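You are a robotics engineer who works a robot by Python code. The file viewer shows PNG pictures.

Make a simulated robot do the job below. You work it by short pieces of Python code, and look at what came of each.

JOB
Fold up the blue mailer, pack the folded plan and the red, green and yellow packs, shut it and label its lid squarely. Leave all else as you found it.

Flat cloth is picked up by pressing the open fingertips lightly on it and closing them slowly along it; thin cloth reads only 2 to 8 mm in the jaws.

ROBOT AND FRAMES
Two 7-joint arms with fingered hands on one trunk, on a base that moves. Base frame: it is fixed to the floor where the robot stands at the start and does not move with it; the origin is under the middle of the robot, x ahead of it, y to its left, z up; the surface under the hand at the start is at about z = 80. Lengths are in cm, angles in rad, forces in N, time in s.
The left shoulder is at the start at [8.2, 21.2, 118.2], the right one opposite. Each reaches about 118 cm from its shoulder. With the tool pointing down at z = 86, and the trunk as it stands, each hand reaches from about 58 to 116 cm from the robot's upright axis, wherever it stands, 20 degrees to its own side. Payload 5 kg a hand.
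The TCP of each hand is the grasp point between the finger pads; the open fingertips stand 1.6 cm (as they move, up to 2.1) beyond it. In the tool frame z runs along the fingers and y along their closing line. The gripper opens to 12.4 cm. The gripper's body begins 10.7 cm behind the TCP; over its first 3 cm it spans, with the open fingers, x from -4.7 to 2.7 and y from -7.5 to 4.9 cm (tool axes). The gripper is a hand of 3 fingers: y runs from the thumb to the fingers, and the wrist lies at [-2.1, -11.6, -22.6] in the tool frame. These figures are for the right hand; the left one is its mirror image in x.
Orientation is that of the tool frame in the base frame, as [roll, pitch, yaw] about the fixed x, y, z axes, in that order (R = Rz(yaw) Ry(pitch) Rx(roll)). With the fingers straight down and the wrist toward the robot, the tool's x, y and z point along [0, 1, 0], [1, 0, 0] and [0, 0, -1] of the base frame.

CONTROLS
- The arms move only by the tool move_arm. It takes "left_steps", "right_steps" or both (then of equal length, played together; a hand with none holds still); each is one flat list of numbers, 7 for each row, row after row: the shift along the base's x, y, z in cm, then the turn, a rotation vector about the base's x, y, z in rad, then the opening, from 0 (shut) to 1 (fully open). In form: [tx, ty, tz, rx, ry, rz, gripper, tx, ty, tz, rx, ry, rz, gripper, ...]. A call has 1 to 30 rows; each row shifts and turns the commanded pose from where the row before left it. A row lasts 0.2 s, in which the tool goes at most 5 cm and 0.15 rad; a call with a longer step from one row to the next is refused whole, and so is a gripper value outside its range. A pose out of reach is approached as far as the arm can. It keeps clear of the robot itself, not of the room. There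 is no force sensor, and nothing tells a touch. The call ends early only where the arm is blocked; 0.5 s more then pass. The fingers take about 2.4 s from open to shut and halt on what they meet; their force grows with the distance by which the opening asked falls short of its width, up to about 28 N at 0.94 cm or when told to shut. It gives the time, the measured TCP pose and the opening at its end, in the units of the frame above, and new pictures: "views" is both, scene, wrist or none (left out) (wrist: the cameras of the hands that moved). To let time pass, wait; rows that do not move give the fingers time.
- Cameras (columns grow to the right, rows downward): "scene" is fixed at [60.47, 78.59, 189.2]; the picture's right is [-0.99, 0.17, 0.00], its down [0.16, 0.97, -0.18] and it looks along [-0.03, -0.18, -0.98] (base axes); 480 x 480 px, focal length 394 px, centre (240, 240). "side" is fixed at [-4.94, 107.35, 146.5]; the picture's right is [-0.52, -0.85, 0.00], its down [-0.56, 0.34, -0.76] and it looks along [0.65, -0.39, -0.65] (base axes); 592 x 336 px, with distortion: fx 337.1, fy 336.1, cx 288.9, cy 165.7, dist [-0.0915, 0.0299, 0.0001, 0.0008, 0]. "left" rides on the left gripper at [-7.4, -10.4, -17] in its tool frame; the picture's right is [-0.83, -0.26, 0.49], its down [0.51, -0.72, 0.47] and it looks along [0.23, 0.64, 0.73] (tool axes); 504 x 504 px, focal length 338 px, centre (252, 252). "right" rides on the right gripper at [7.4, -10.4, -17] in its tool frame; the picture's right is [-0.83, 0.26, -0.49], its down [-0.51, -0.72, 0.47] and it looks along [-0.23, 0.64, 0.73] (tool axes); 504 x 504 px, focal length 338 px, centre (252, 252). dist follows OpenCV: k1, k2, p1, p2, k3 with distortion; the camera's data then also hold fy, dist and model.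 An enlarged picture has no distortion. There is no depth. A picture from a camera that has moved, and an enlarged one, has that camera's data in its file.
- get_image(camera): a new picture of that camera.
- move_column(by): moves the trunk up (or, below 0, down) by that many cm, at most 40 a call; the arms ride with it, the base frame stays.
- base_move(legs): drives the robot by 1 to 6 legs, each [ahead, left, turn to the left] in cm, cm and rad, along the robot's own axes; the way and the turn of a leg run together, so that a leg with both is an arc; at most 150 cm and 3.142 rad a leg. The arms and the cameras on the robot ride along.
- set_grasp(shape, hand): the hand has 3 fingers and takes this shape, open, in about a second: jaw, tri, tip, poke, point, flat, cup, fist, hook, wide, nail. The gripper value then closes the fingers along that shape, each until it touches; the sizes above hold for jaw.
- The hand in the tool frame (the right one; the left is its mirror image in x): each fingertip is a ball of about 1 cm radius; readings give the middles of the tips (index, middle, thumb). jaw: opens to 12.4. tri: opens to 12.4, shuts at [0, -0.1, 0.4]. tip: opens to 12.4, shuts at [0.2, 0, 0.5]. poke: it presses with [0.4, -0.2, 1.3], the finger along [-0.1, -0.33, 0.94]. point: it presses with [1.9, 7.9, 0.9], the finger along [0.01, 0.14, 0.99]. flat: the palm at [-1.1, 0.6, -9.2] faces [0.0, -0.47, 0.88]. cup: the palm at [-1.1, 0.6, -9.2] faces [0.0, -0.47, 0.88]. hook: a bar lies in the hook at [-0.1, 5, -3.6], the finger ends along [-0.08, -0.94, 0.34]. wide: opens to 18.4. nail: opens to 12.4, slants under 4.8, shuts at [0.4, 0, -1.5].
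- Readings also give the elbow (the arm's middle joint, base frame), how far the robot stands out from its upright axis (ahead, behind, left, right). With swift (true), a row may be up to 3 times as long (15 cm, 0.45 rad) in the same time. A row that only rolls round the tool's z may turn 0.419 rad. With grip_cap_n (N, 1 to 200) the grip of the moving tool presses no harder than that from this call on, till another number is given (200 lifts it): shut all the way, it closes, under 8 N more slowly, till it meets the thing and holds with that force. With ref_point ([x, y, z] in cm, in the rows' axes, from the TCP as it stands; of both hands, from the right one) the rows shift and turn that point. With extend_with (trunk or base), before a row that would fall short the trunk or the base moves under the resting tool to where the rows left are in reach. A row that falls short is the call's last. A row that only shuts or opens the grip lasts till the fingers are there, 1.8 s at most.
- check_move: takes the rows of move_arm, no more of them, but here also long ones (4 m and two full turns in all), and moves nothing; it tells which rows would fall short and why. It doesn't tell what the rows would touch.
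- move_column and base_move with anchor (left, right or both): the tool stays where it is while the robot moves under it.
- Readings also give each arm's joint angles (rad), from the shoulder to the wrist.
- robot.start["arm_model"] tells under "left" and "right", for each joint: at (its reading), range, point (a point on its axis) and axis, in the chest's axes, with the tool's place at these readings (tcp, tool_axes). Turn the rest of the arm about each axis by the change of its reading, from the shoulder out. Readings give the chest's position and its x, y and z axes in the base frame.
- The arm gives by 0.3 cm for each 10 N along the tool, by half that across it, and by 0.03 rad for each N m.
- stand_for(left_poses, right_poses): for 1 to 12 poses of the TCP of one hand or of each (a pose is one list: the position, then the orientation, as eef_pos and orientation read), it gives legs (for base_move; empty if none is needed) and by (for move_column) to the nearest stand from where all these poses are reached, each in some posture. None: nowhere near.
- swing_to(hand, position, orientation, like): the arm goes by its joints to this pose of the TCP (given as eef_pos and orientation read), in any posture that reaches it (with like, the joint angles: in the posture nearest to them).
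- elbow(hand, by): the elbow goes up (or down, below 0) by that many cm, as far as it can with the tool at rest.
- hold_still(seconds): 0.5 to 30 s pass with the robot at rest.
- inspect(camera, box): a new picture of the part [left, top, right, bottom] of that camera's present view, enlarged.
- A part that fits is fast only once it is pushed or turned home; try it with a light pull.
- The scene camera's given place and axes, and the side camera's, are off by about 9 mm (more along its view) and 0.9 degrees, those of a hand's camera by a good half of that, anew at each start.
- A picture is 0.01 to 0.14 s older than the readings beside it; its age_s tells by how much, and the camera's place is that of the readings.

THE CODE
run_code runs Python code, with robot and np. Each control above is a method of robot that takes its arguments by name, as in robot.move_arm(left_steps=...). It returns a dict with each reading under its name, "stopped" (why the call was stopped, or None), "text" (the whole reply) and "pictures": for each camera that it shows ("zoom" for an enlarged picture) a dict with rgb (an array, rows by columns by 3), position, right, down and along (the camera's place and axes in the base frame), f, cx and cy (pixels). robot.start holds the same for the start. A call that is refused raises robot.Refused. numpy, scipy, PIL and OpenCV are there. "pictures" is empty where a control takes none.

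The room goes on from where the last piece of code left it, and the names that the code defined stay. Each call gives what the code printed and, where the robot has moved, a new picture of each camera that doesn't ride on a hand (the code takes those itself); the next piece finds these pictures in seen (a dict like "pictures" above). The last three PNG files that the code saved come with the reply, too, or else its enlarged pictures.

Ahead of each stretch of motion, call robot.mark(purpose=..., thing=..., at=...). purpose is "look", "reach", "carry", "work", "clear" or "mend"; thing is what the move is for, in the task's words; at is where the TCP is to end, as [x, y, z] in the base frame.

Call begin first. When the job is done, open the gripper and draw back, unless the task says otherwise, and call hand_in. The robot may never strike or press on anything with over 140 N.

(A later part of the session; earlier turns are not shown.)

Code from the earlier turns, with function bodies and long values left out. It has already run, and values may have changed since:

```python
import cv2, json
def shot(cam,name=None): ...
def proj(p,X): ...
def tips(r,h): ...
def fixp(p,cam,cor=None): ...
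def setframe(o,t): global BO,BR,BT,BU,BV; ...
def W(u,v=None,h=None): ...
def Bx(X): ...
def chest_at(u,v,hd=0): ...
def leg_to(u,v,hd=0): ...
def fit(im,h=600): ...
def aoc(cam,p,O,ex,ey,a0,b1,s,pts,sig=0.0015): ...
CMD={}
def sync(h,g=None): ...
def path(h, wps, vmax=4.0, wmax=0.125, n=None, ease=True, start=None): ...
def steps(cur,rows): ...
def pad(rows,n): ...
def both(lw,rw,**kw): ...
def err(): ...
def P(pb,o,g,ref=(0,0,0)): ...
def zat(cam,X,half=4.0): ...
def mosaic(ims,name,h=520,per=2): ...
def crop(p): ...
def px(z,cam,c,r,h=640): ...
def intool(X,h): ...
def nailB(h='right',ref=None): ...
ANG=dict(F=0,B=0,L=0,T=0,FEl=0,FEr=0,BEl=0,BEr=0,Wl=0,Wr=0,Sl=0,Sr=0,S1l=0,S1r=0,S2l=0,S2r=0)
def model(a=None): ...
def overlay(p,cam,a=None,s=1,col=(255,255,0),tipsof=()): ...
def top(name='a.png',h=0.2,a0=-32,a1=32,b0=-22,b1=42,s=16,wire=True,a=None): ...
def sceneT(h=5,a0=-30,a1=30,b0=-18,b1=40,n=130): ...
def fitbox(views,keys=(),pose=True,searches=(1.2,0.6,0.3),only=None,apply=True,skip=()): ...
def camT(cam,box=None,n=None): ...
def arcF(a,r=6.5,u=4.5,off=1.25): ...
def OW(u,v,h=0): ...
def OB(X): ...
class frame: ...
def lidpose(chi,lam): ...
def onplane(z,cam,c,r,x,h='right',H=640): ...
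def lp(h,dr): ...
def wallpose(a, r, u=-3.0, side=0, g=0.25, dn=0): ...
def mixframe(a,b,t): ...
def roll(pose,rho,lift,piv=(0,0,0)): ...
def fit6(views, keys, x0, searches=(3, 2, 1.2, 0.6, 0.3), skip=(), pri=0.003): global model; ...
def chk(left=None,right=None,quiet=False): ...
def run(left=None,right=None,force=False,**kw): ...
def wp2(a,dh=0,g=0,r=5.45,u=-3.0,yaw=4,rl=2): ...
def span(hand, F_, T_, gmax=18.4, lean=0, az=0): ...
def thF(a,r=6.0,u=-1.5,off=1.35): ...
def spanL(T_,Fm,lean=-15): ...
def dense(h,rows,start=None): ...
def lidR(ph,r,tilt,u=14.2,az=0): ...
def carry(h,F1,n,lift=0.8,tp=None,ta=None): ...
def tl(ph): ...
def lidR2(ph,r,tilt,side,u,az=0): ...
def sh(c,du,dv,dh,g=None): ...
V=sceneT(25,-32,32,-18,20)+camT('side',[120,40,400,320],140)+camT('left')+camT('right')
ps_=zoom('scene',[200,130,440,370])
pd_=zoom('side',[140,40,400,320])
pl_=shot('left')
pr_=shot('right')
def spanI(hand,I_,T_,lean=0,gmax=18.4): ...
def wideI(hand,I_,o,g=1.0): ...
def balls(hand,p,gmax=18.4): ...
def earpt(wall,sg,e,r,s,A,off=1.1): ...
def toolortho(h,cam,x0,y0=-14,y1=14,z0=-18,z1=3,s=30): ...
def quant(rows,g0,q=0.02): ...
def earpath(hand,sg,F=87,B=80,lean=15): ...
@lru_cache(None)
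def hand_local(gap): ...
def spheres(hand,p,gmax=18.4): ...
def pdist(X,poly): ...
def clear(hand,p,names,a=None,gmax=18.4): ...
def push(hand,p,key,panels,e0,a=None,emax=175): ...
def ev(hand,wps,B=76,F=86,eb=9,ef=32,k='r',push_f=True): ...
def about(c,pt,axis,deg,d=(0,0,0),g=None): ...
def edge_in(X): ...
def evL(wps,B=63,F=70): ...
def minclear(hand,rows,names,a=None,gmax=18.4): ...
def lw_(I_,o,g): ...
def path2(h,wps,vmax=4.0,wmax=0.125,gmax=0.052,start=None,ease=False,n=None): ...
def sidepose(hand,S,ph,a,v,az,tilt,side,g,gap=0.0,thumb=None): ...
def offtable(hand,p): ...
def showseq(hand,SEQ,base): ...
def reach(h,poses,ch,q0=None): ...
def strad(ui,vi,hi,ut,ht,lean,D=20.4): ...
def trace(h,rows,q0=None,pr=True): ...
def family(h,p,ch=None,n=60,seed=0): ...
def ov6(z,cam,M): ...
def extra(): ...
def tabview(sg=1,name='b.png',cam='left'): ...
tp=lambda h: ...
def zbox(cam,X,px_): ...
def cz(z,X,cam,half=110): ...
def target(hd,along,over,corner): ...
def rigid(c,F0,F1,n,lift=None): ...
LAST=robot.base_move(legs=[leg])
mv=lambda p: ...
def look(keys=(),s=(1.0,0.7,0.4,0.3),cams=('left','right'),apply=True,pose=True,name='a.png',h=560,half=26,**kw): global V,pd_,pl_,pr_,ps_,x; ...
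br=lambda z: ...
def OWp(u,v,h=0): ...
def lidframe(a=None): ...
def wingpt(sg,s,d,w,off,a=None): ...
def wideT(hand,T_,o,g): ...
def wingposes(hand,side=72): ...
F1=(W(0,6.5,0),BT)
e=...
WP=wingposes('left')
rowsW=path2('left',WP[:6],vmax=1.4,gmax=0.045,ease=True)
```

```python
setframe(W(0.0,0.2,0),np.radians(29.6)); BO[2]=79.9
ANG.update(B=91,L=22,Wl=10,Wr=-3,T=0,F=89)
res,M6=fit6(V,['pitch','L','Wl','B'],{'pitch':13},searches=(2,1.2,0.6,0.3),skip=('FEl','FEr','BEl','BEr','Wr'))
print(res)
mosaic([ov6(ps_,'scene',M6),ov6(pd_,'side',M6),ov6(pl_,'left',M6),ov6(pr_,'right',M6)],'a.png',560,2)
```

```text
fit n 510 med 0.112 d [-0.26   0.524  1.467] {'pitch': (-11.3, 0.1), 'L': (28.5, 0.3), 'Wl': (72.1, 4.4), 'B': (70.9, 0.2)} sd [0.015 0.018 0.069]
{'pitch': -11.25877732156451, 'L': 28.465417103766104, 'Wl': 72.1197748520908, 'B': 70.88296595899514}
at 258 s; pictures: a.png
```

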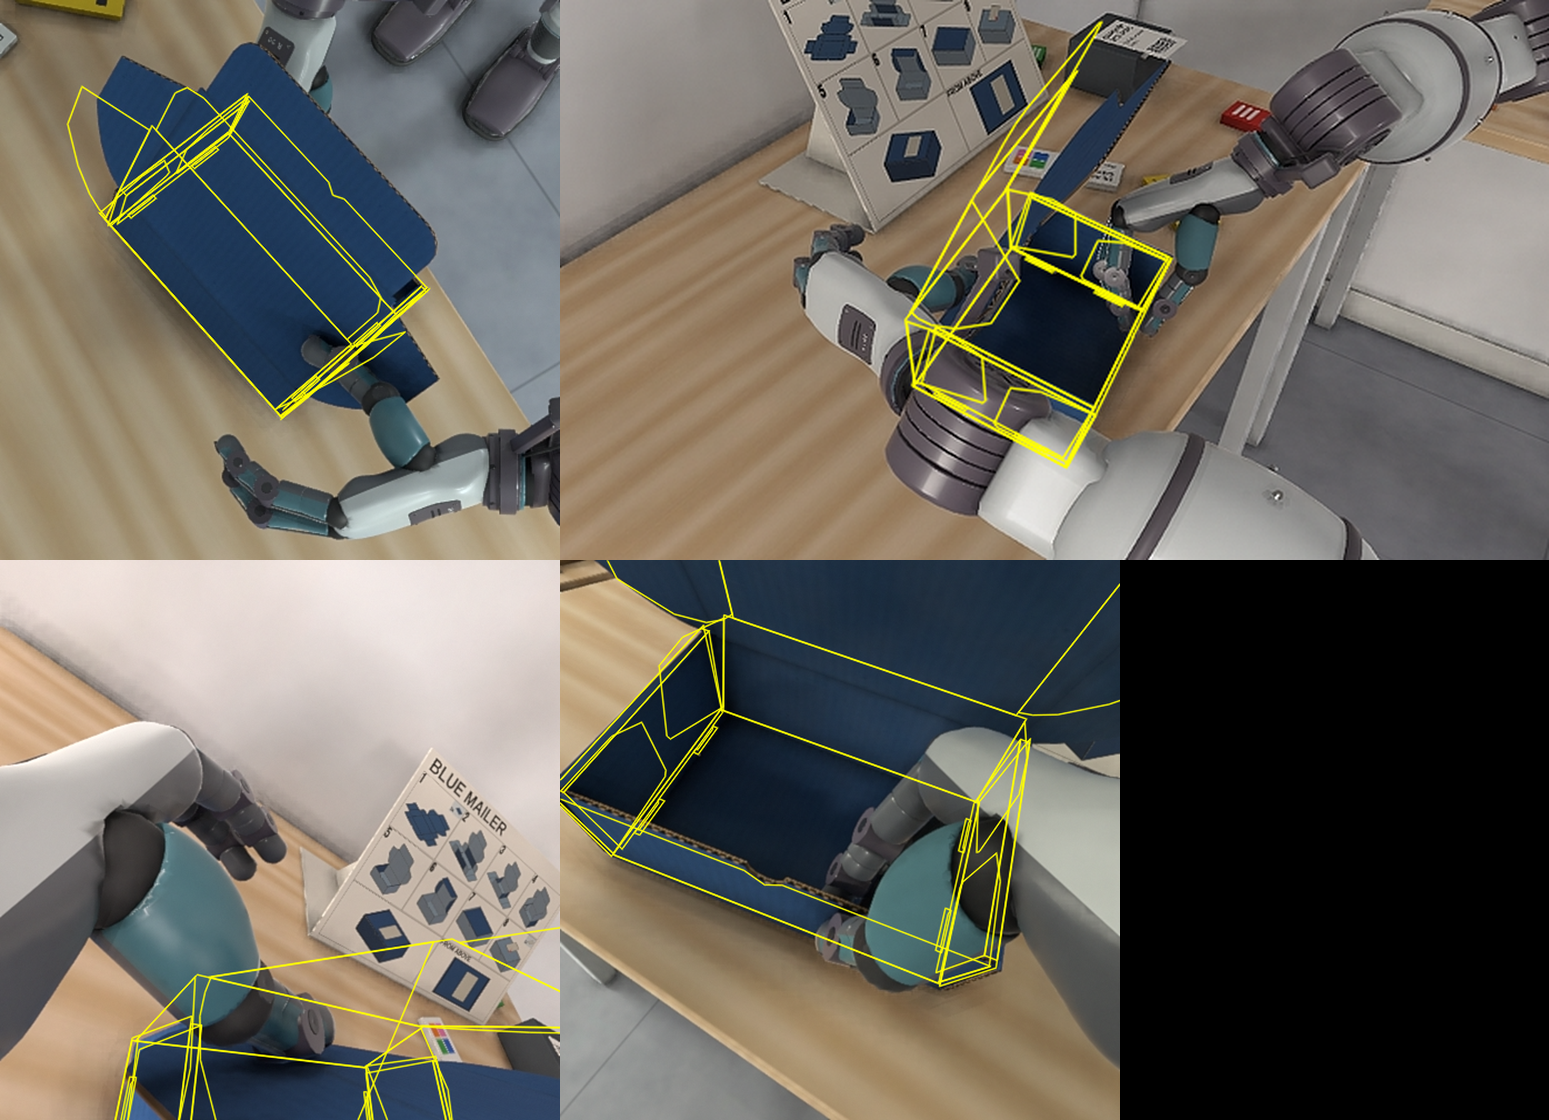

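```python
setframe(W(0.26,-0.52,0),np.radians(29.7)); BO[2]=79.9
ANG.update(B=92,L=28,Wl=5,Wr=0,T=0,F=90)
res,M6=fit6(V,['pitch','L'],{'pitch':-8},searches=(1.5,1.0,0.6,0.3),skip=('FEl','FEr','BEl','BEr','Wr','Wl'))
res2,M6=fit6(V,['pitch','L','B','Wl','Wr','T'],res,searches=(1.0,0.6,0.3),skip=('FEl','FEr','BEl','BEr'))
print(res2)
mosaic([ov6(ps_,'scene',M6),ov6(pd_,'side',M6),ov6(pl_,'left',M6),ov6(pr_,'right',M6)],'a.png',560,2)
```

```text
fit n 540 med 0.118 d [-0.189  0.526  1.452] {'pitch': (-11.5, 0.2), 'L': (22.0, 0.2)} sd [0.016 0.018 0.075]
fit n 678 med 0.113 d [ 0.035 -0.01  -0.185] {'pitch': (-11.0, 0.1), 'L': (23.2, 0.3), 'B': (91.5, 0.2), 'Wl': (6.4, 0.7), 'Wr': (-13.1, 0.4), 'T': (-14.7, 0.2)} sd [0.015 0.016 0.07 ]
{'pitch': -11.033805079133264, 'L': 23.18128384229779, 'B': 91.52746538436668, 'Wl': 6.436727677768057, 'Wr': -13.100744788161299, 'T': -14.73202287076005}
at 258 s; pictures: a.png
```

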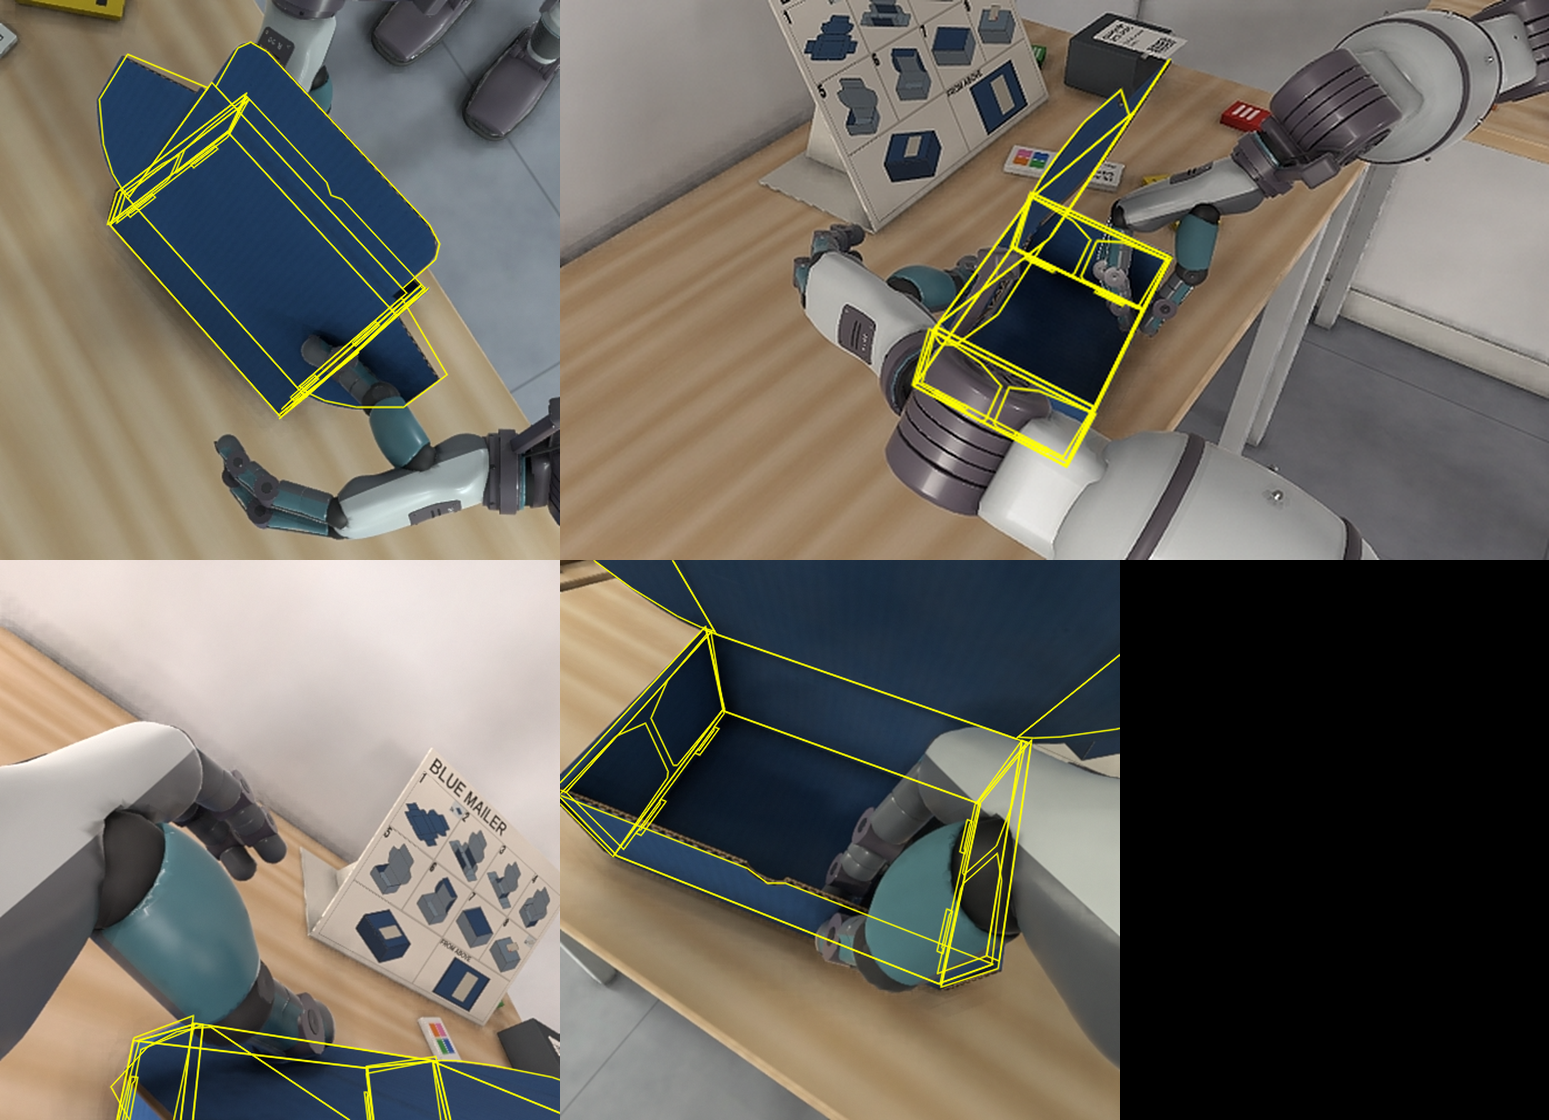

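```python
setframe(F1[0],np.radians(29.6)); BO[2]=79.9
ANG.update(B=85,L=10,Wl=4,Wr=-3,T=0,F=86)
l=CMD['left']; print(Bx(l[0]),l[2],balls('left',l))
o=(8,0,-72)
lw=[wideT('left',(-12,7.0,16.6),o,0.4),wideT('left',(-16,9.3,16.2),o,0.4),wideT('left',(-21,9.0,16),o,0.4),P((-22.5,8.0,16.3),o,0.4)]
rows=path2('left',lw,vmax=1.5,ease=True); print(len(rows))
robot.mark(purpose='mend',thing='left lid wing of the blue mailer',at=[float(v) for v in rows[-1][0]])
run(left=rows); err()
look(['L'],s=(1.5,0.8,0.5,0.3),skip=('Wl','Wr','F','FEl','FEr','BEl','BEr','T'))
```

```text
[-11.305   9.696  16.899] 0.4199491626874036 [[-11.531  14.564  17.591]
 [-12.282  14.462  15.261]
 [-10.097   4.899  16.783]]
13
l meas-cmd B [-0.018  0.097  0.13 ] rot [-0.513 -0.215 -0.295]
r meas-cmd B [-0.095  0.113  0.404] rot [0.129 0.011 0.175]
fit n 409 med 0.063 d [-0.297  0.02   0.906] {'L': (18.2, 0.3)} sd [0.016 0.008 0.068]
at 262 s; pictures: scene, side, a.png
```

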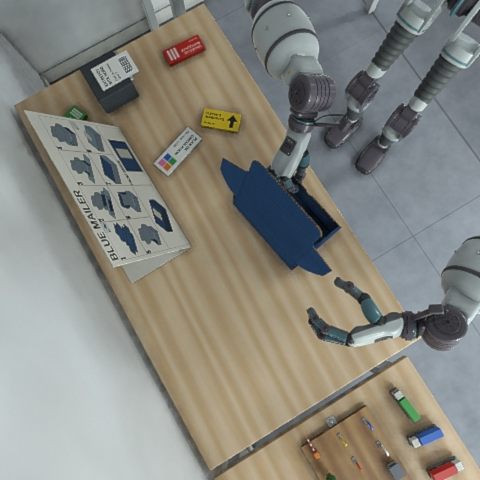

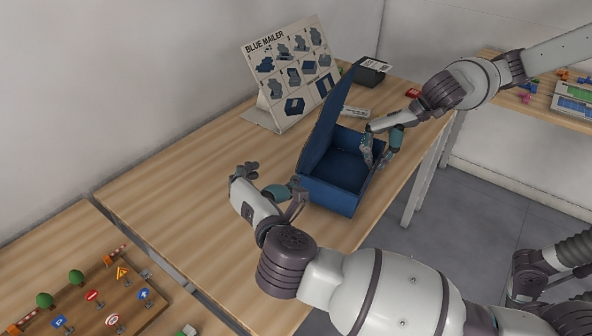

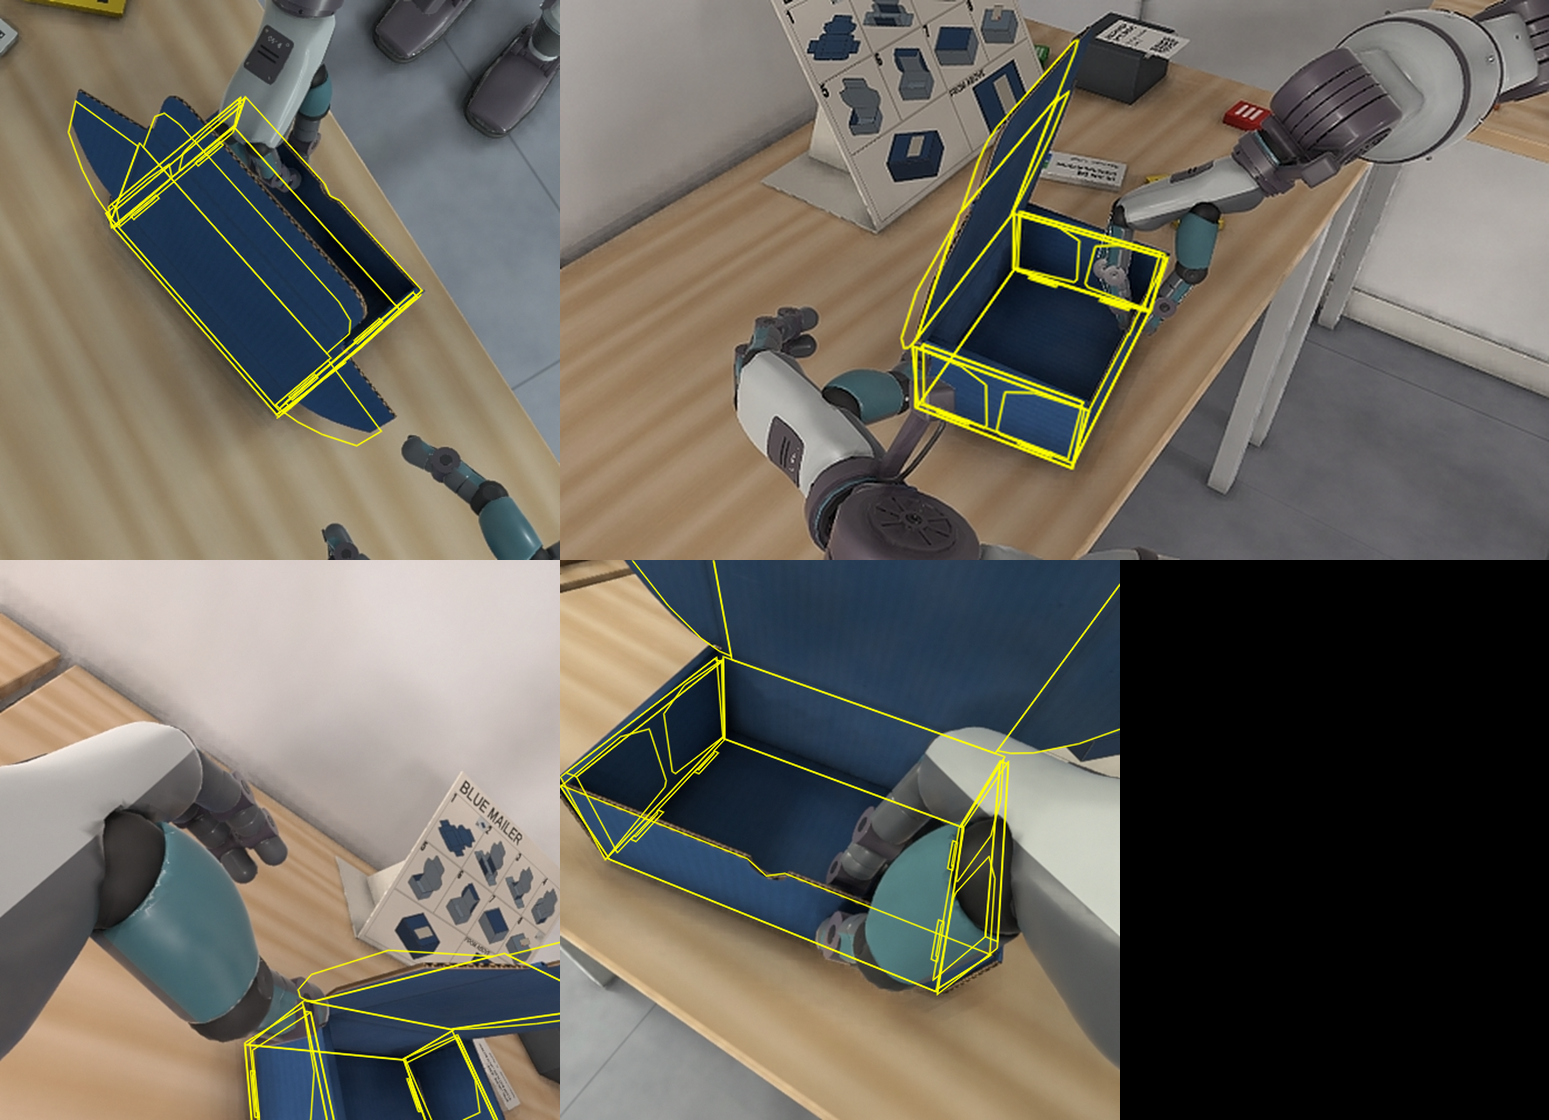

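```python
ANG.update(B=88,L=18,Wl=4,Wr=0,T=0,F=87)
res,M6=fit6(V,['pitch','L'],{'pitch':-1.5},searches=(1.2,0.8,0.5,0.3),skip=('FEl','FEr','BEl','BEr','Wr','Wl','F'))
res2,M6=fit6(V,['pitch','L','B','Wl','Wr','F'],res,searches=(0.8,0.5,0.3),skip=('FEl','FEr','BEl','BEr'))
print(res2,np.degrees(BT))
mosaic([ov6(ps_,'scene',M6),ov6(pd_,'side',M6),ov6(pl_,'left',M6),ov6(pr_,'right',M6)],'a.png',560,2)
```

```text
fit n 547 med 0.084 d [ 0.046  0.102 -0.288] {'pitch': (-5.2, 0.1), 'L': (10.5, 0.1)} sd [0.01  0.014 0.074]
fit n 796 med 0.075 d [-0.005 -0.054  0.041] {'pitch': (-4.9, 0.1), 'L': (7.4, 0.3), 'B': (90.4, 0.2), 'Wl': (6.9, 0.3), 'Wr': (-10.2, 0.5), 'F': (93.0, 0.2)} sd [0.011 0.009 0.058]
{'pitch': -4.858801025186911, 'L': 7.419492751415294, 'B': 90.38559482505534, 'Wl': 6.928138516879868, 'Wr': -10.248782599496963, 'F': 92.96359663518918} 30.258793559848627
at 262 s; pictures: a.png
```

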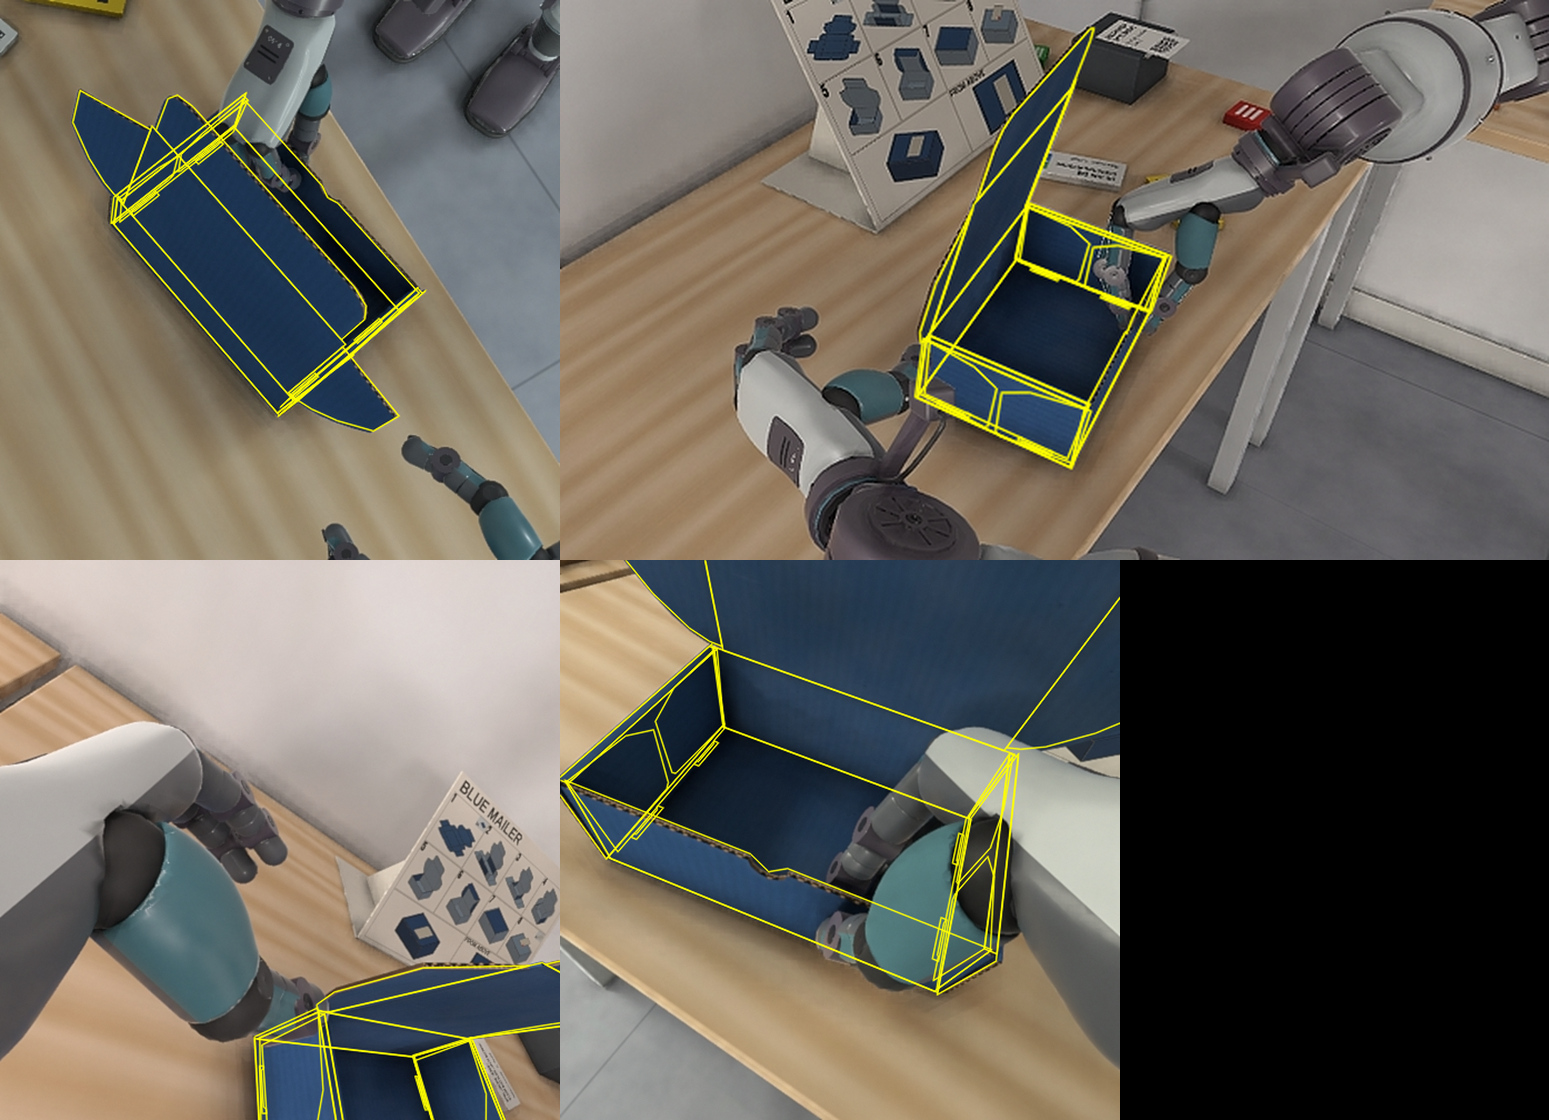

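```python
def LF(Hv,Hh,al):
    a=np.radians(al); return np.array([0,Hv,Hh]),np.array([0,-np.sin(a),np.cos(a)]),np.array([0,-np.cos(a),-np.sin(a)])
def wdirs(sg,w,lf):
    w=np.radians(w); eu=np.array([sg,0,0.]); return eu*np.cos(w)+lf[2]*np.sin(w), eu*np.sin(w)-lf[2]*np.cos(w)
def wpt(sg,s,d,w,off,lf):
    ed,no=wdirs(sg,w,lf); return lf[0]+[sg*11.22,0,0]+s*lf[1]+d*ed+off*no
def wori(sg,az,lean,lf):
    ed,no=wdirs(sg,az,lf); z=-ed*np.cos(np.radians(lean))-lf[1]*np.sin(np.radians(lean)); return BR@np.stack([np.cross(no,z),no,z],1)
def wpinch(hand,w,az,lf,g=0.0,d=5.2,s=7.0,lean=18,off=0.15):
    sg=1 if hand=='right' else -1; return P(wpt(sg,s,d,w,off,lf),wori(sg,az,lean,lf),g)
def wpush(hand,w,az,lf,g,d=5.0,s=7.4,lean=18,a=None,fitit=True):
    sg=1 if hand=='right' else -1; k='W'+hand[0]; I_=wpt(sg,s,d,w,1.15,lf); no=wdirs(sg,w,lf)[1]; p0=wpt(sg,0,0,w,0,lf)
    for _ in range(8 if fitit else 1):
        p=wideI(hand,I_,wori(sg,az,lean,lf),g)
        if not fitit: break
        X,r,N=spheres(hand,p); m=np.array([n[0] in'im' for n in N]); dd,C=pdist(X[m],model({**(a or {}),k:w})[k]); dd=(dd+0.1)*np.sign((X[m]-C)@no)-0.1-r[m]; j=dd.argmin()
        if abs(dd[j])<0.02: break
        I_=I_-no*dd[j]*0.9
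    return p
def handgap(pl,pr):
    A,ra,Na=spheres('left',pl); B_,rb,Nb=spheres('right',pr); D=np.linalg.norm(A[:,None]-B_[None],axis=2)-ra[:,None]-rb[None]; i,j=np.unravel_index(D.argmin(),D.shape); return round(D[i,j],1),str(Na[i]),str(Nb[j])
Hn=M6['L'][0]; es=M6['L'][1]-M6['L'][0]; al=np.degrees(np.arctan2(-es[1],es[2])); print(Hn,al)
lf0=LF(Hn[1],Hn[2],al); A1={'B':86,'L':0}; lf1=lidframe(A1); print(lf1)
bl=lambda t:LF(lf0[0][1]*(1-t)+lf1[0][1]*t,lf0[0][2]*(1-t)+lf1[0][2]*t,al*(1-t)+(-4)*t)
G0=wpinch('left',5,5,lf0,0.22)
TW=[wpinch('left',5,5,lf0),wpinch('left',20,22,bl(0.4)),wpinch('left',40,42,bl(0.8)),wpinch('left',60,58,lf1)]
PS=[(66,54,0.12),(80,50,0.28),(100,46,0.42),(125,45,0.5),(150,45,0.5),(172,45,0.5)]
PU=[wpush('left',w,az,lf1,g,a=A1) for w,az,g in PS]
rows=path2('left',PU,vmax=1.3,gmax=0.045,start=TW[-1]); e=55
for p in rows:
    e,c=push('left',p,'Wl',['Wl'],int(e),A1); c=(c[0],c[1],np.round([(np.array(c[2])-lf1[0])@lf1[1],np.linalg.norm((np.array(c[2])-wpt(-1,0,0,0,0,lf1))[:2])],1))
    print(e,c,round(p[2],2),{k:v[:2] for k,v in minclear('left',[p],['L','Sl','F'],A1).items()},handgap(p,CMD['right']))
print(handgap(TW[-1],CMD['right']),minclear('left',TW,['Sl','S1l','F','B'],A1))
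trace('left',[G0]+TW+PU)
```

```text
[-11.22    7.098   9.242] 12.663888601657531
(array([0.   , 8.427, 7.921]), array([0.   , 0.07 , 0.998]), array([ 0.   , -0.998,  0.07 ]))
62 (0.0, 'idist', array([7.5, 4.2])) 0.04 {'L': (3.74, 'idist'), 'Sl': (4.89, 'mdist'), 'F': (9.44, 'tbase')} (12.7, 'flange', 'cam')
65 (0.08, 'idist', array([7.4, 4.4])) 0.09 {'L': (3.92, 'idist'), 'Sl': (4.8, 'mdist'), 'F': (9.17, 'tbase')} (13.0, 'flange', 'cam')
67 (0.02, 'idist', array([7.4, 4.5])) 0.13 {'L': (3.99, 'idist'), 'Sl': (4.71, 'mdist'), 'F': (8.92, 'tbase')} (13.2, 'flange', 'cam')
70 (-0.0, 'idist', array([7.4, 4.5])) 0.18 {'L': (4.03, 'idist'), 'Sl': (4.63, 'mdist'), 'F': (8.71, 'tbase')} (13.2, 'flange', 'cam')
74 (0.0, 'idist', array([7.4, 4.5])) 0.22 {'L': (4.04, 'idist'), 'Sl': (4.54, 'mdist'), 'F': (8.53, 'tbase')} (13.2, 'flange', 'cam')
79 (0.05, 'idist', array([7.4, 4.5])) 0.26 {'L': (4.01, 'idist'), 'Sl': (4.45, 'mdist'), 'F': (8.41, 'tbase')} (13.1, 'tdist', 'iprox')
84 (0.03, 'idist', array([7.4, 4.5])) 0.31 {'L': (3.96, 'idist'), 'Sl': (4.36, 'mdist'), 'F': (8.22, 'tprox')} (12.1, 'tdist', 'iprox')
90 (0.05, 'idist', array([7.5, 4.4])) 0.35 {'L': (3.93, 'idist'), 'Sl': (4.3, 'mdist'), 'F': (7.96, 'tprox')} (11.0, 'tdist', 'iprox')
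96 (0.04, 'idist', array([7.5, 4.4])) 0.39 {'L': (3.93, 'idist'), 'Sl': (4.27, 'mdist'), 'F': (7.68, 'tdist')} (9.9, 'tdist', 'iprox')
104 (0.05, 'idist', array([7.4, 4.5])) 0.44 {'L': (4.06, 'idist'), 'Sl': (4.3, 'mdist'), 'F': (7.37, 'tdist')} (8.8, 'tdist', 'iprox')
117 (0.07, 'idist', array([7.4, 4.6])) 0.47 {'L': (3.93, 'idist'), 'Sl': (4.5, 'mdist'), 'F': (7.21, 'tdist')} (7.3, 'tdist', 'iprox')
129 (0.03, 'idist', array([7.4, 4.6])) 0.5 {'L': (3.5, 'idist'), 'Sl': (4.67, 'mmid'), 'F': (7.23, 'tdist')} (6.1, 'tdist', 'palm')
144 (0.05, 'idist', array([7.4, 4.8])) 0.5 {'L': (2.79, 'idist'), 'Sl': (4.9, 'mmid'), 'F': (7.53, 'tdist')} (5.1, 'tdist', 'iprox')
158 (0.03, 'idist', array([7.4, 4.7])) 0.5 {'L': (1.79, 'idist'), 'Sl': (5.12, 'mmid'), 'F': (7.67, 'palm')} (4.7, 'tdist', 'iprox')
172 (0.0, 'idist', array([7.3, 4.9])) 0.5 {'L': (0.69, 'idist'), 'Sl': (5.33, 'mmid'), 'F': (7.84, 'palm')} (4.5, 'tdist', 'iprox')
(12.3, 'flange', 'cam') {'Sl': (4.98, 'mdist', 3), 'S1l': (4.98, 'mdist', 3), 'F': (9.74, 'tbase', 3), 'B': (6.1, 'mdist', 3)}
[ 0.73  0.44 -0.14  1.37  1.79 -0.93 -0.07] 0.001 [-31. -53.  14.]
[ 0.73  0.44 -0.14  1.37  1.79 -0.93 -0.07] 0.001 [-31. -53.  14.]
[ 0.61  0.5  -0.2   1.59  1.47 -0.58  0.41] 0.001 [-33. -58.  13.]
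[ 0.5   0.28 -0.07  1.8   0.58 -0.66  1.12] 0.0 [-23. -61.   7.]
[ 0.45 -0.02  0.03  1.91  0.05 -0.79  1.29] 0.001 [ -9. -60.   5.]
[ 0.43  0.03  0.    1.93  0.15 -0.79  1.26] 0.0 [-11. -62.   5.]
[ 0.4   0.07 -0.03  1.97  0.22 -0.8   1.24] 0.0 [-13. -63.   5.]
[ 0.38  0.1  -0.06  1.99  0.29 -0.8   1.22] 0.0 [-14. -64.   5.]
[ 0.38  0.07 -0.09  2.    0.26 -0.81  1.22] 0.0 [-12. -64.   5.]
[ 0.4   0.03 -0.11  1.97  0.22 -0.8   1.23] 0.0 [-11. -63.   5.]
[ 0.43  0.01 -0.12  1.93  0.2  -0.79  1.23] 0.0 [-10. -62.   5.]
at 262 s; pictures: none, as the robot has not moved
```

```python
l=CMD['left']
G0=wpinch('left',5,5,lf0,0.17)
rows=path2('left',[wpinch('left',5,6,lf0,0.3,d=8.5),G0],vmax=1.6,gmax=0.045,ease=True)+[wpinch('left',5,5,lf0,0.0)]
TW=[wpinch('left',18,20,bl(0.4)),wpinch('left',35,37,bl(0.8)),wpinch('left',52,50,lf1)]
tw=path2('left',TW,vmax=1.0,wmax=0.1,start=rows[-1],ease=True); print(len(rows),len(tw))
print(chk(left=rows+tw))
robot.mark(purpose='reach',thing='left lid wing of the blue mailer',at=[float(v) for v in G0[0]])
run(left=rows); print(LAST['left_finger_gap'],LAST['left_fingertips']); err()
za=zat('scene',W(-15,6,16),10); zb=zat('left',W(-15,6,16),10)
robot.mark(purpose='work',thing='left lid wing of the blue mailer',at=[float(v) for v in tw[-1][0]])
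run(left=tw); err(); print(LAST['left_finger_gap'],LAST['left_fingertips'])
ANG.update(A1,Wl=50,F=88)
look(['L','Wl'],s=(1.2,0.8,0.5,0.3),skip=('Wr','F','FEl','FEr','BEl','BEr','T'))
```

```text
8 10
CHECK: every row is in reach
True
0.09 [[-0.4, 0.7, 0.35], [1.54, 0.69, 0.42], [0.13, -1.04, 0.24]]
l meas-cmd B [-0.216  0.028  0.015] rot [-0.488  0.014  0.22 ]
r meas-cmd B [-0.105  0.074  0.404] rot [0.022 0.002 0.158]
l meas-cmd B [-0.466  0.043  0.127] rot [-0.078 -0.596 -0.359]
r meas-cmd B [-0.094  0.114  0.394] rot [ 0.136 -0.105 -0.054]
0.04 [[-0.62, 0.6, 0.45], [1.38, 1.0, 0.61], [0.24, -0.88, 0.25]]
fit n 510 med 0.076 d [ 0.4   -0.037 -1.716] {'L': (-1.8, 0.2), 'Wl': (43.5, 0.7)} sd [0.01  0.011 0.07 ]
at 268 s; pictures: scene, side, a.png
```

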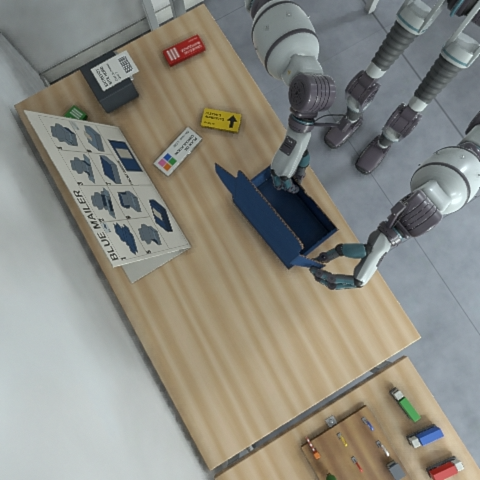

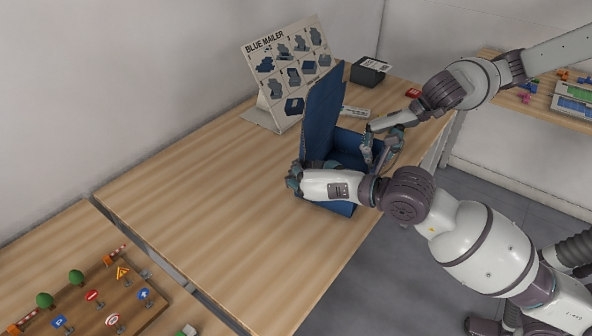

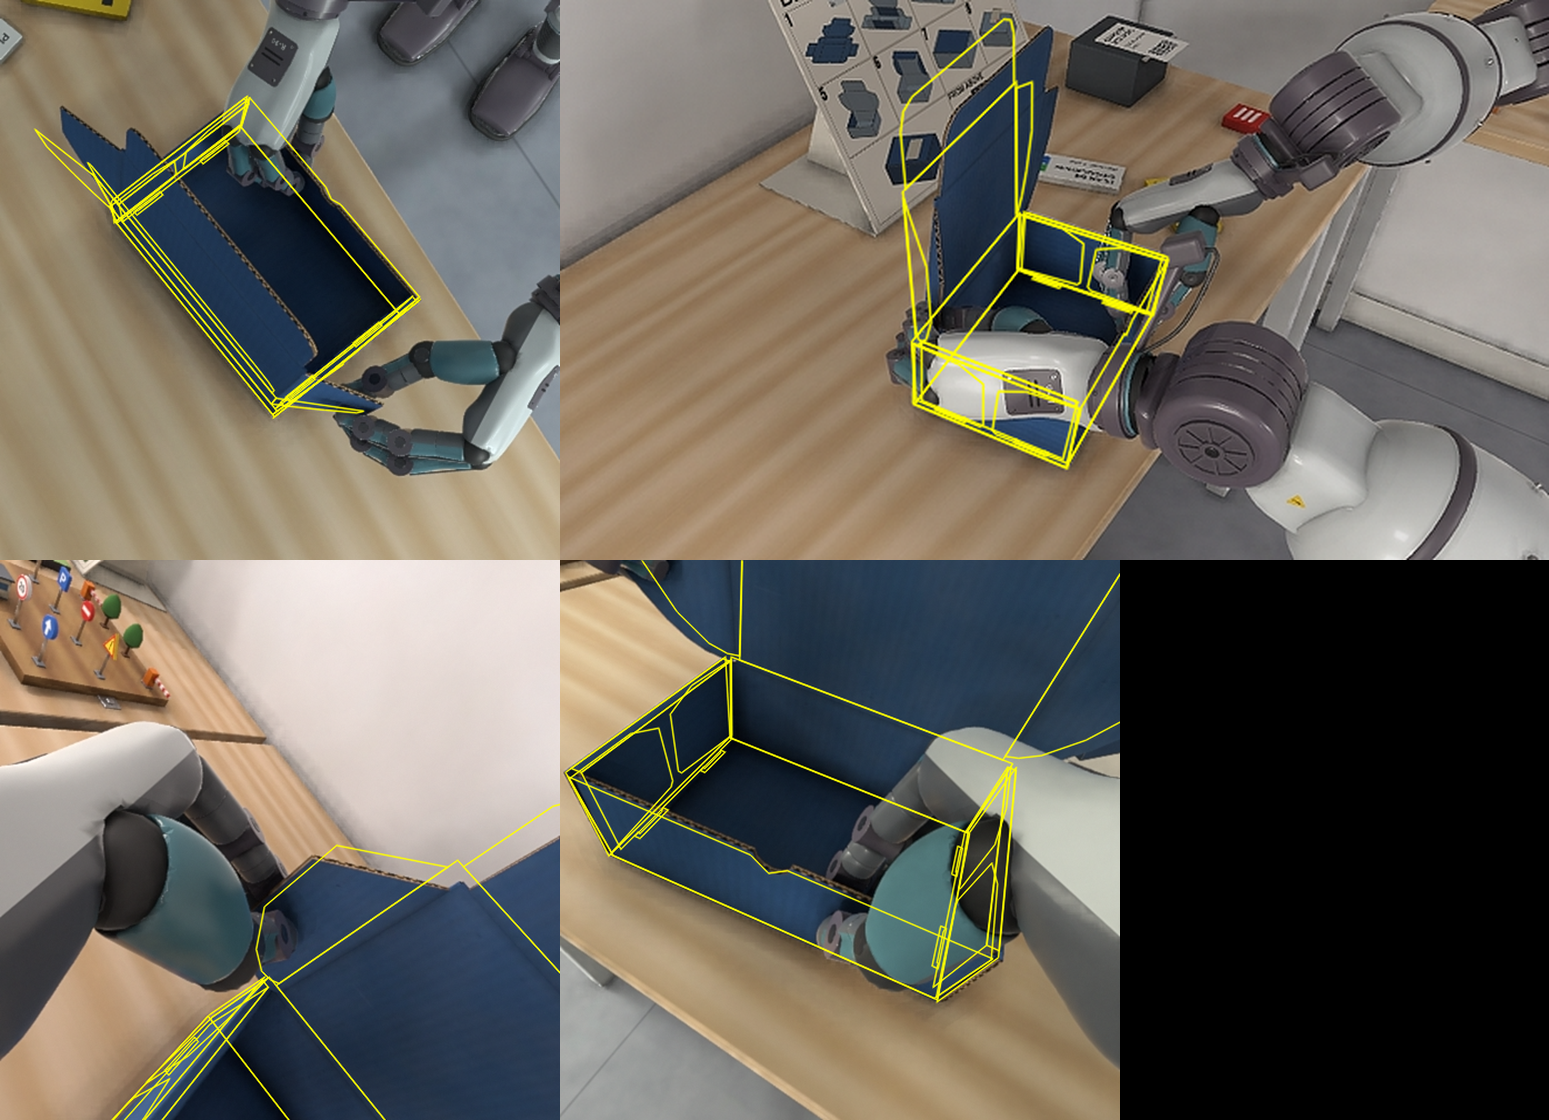

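```python
def bluemaps(views):
    out=[]
    for q in views:
        f_=cv2.GaussianBlur(q['rgb'].astype(np.float32),(0,0),0.8); ss=f_.sum(2)+20
        out.append((((f_[...,2]-f_[...,0])/ss>0.05)&((f_[...,2]-f_[...,1])/ss>0.05)).astype(np.float32))
    return out
def edgescore(views,maps,a,names,w=0.35):
    M=model(a); X=[];D=[]
    for n in names:
        p=M[n]
        for A_,B_ in zip(p,np.roll(p,-1,0)):
            k=int(np.linalg.norm(B_-A_)/0.7)
            if k>=2: t=(np.arange(1,k)/k)[:,None]; X.append(A_*(1-t)+B_*t); D.append(np.repeat([(B_-A_)/np.linalg.norm(B_-A_)],k-1,0))
    X=W(np.vstack(X)); D=np.vstack(D)@BR.T; sc=0
    for q,m in zip(views,maps):
        dep=(X-q['position'])@q['along']; uv=proj(q,X); d=proj(q,X+0.05*D)-uv; nn=np.stack([-d[:,1],d[:,0]],1)/np.linalg.norm(d,axis=1)[:,None]*(w*q['f']/np.maximum(dep,3))[:,None]
        H,Wd=m.shape; a_,b_=uv+nn,uv-nn; ok=(dep>3)&(np.minimum(a_,b_).min(1)>0)&(np.maximum(a_,b_)[:,0]<Wd-1)&(np.maximum(a_,b_)[:,1]<H-1)
        sc+=np.abs(m[a_[ok,1].astype(int),a_[ok,0].astype(int)]-m[b_[ok,1].astype(int),b_[ok,0].astype(int)]).sum()
    return sc
def scan(key,vals,names,views=None):
    views=views or V; mp=bluemaps(views); s=np.array([edgescore(views,mp,{key:v},names) for v in vals]); good=np.array(vals)[s>=s.max()*0.93]
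    ANG[key]=float(np.median(good)); print(key,ANG[key],good[[0,-1]],int(s.max()),int(np.median(s)))
scan('L',np.arange(-30,60,1.0),['L','T','Wr']); scan('Wl',np.arange(-10,180,2.0),['Wl'])
look(['L','Wl','B'],s=(0.5,0.4,0.3),skip=('Wr','F','FEl','FEr','BEl','BEr'))
```

```text
L 15.0 [10. 16.] 128 41
Wl 36.0 [36. 36.] 40 19
fit n 576 med 0.07 d [ 0.021 -0.003 -0.124] {'L': (21.8, 0.2), 'Wl': (33.5, 0.9), 'B': (82.2, 0.1)} sd [0.011 0.012 0.062]
at 268 s; pictures: a.png
```

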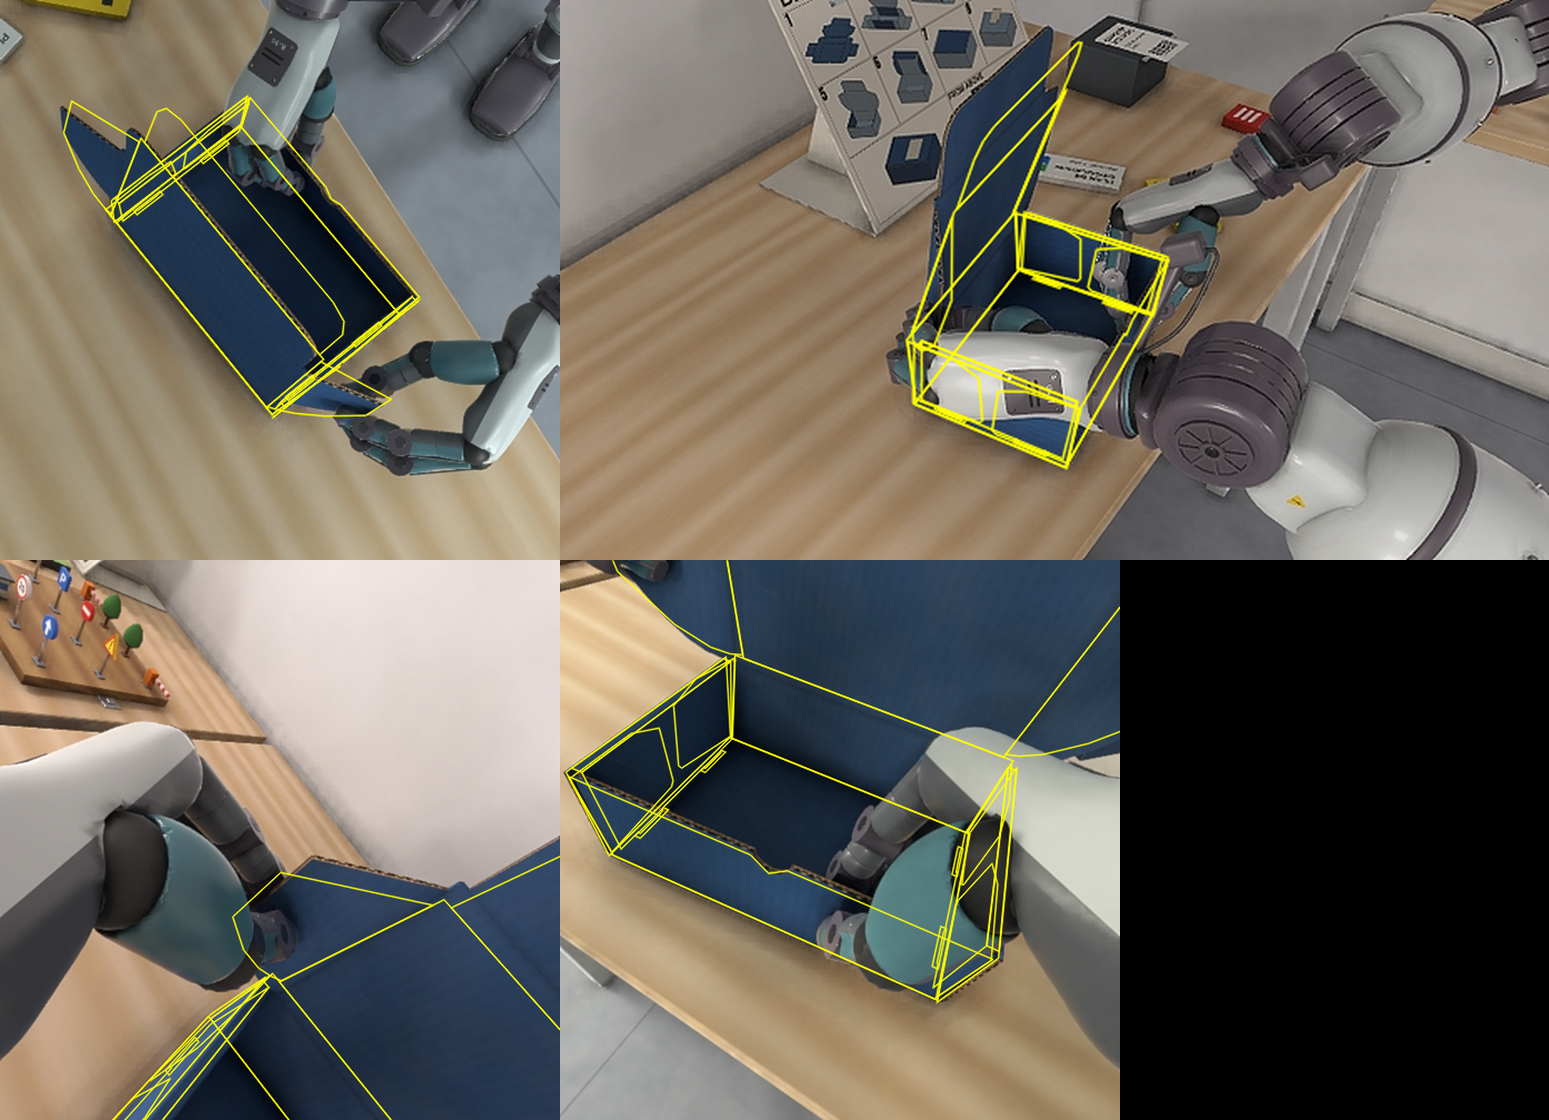

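```python
model0=model
def model_open(a=None):
    M=model0(a); out={}
    for n,p in M.items():
        if n in('T','Wl','Wr'): out[n]=np.vstack([p,p[-2:0:-1]])
        elif n=='L' or 'E' in n: continue
        else: out[n]=p
    return out
import contextlib
@contextlib.contextmanager
def openm():
    global model
    model=model_open
    try: yield
    finally: model=model0
def grabV(cams=('left','right')):
    global V
    q=fixp(shot('side'),'side'); c=proj(q,W(np.array([[0,0,12.]])))[0]
    V=sceneT(25,-24,24,-18,20)+camT('side',[int(max(0,c[0]-90)),int(max(0,c[1]-100)),int(min(592,c[0]+90)),int(min(336,c[1]+90))],100)
    for cm in cams: V+=camT(cm)
def show(name='a.png',h=560,half=22):
    global ps_,pd_,pl_,pr_
    ps_=zat('scene',W(0,0,8),half); pd_=zat('side',W(0,0,12),half); pl_=shot('left'); pr_=shot('right')
    mosaic([overlay(ps_,'scene'),overlay(pd_,'side'),overlay(pl_,'left'),overlay(pr_,'right')],name,h,2)
def look2(keys,scans={},s=(0.6,0.4,0.3),skip=('F',),name='a.png',pose=True,cams=('left','right')):
    grabV(cams)
    with openm():
        for k,(lo,hi,names) in scans.items(): scan(k,np.arange(lo,hi,1.0 if k=='L' else 2.0),names)
        fitbox(V,list(keys),pose,s,skip=skip)
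    show(name)
ANG.update(B=85,Wr=-2,T=0)
look2(['L','Wl','B','Wr','T'],{'L':(-30,40,['T','Wr']),'Wl':(0,100,['Wl'])})
```

```text
L 11.0 [11. 11.] 206 22
Wl 39.0 [38. 40.] 96 44
fit n 579 med 0.075 d [-0.02   0.006 -0.133] {'L': (13.9, 0.3), 'Wl': (37.9, 0.7), 'B': (82.6, 0.2), 'Wr': (-3.5, 0.4), 'T': (-2.1, 0.6)} sd [0.01  0.012 0.069]
at 268 s; pictures: a.png
```

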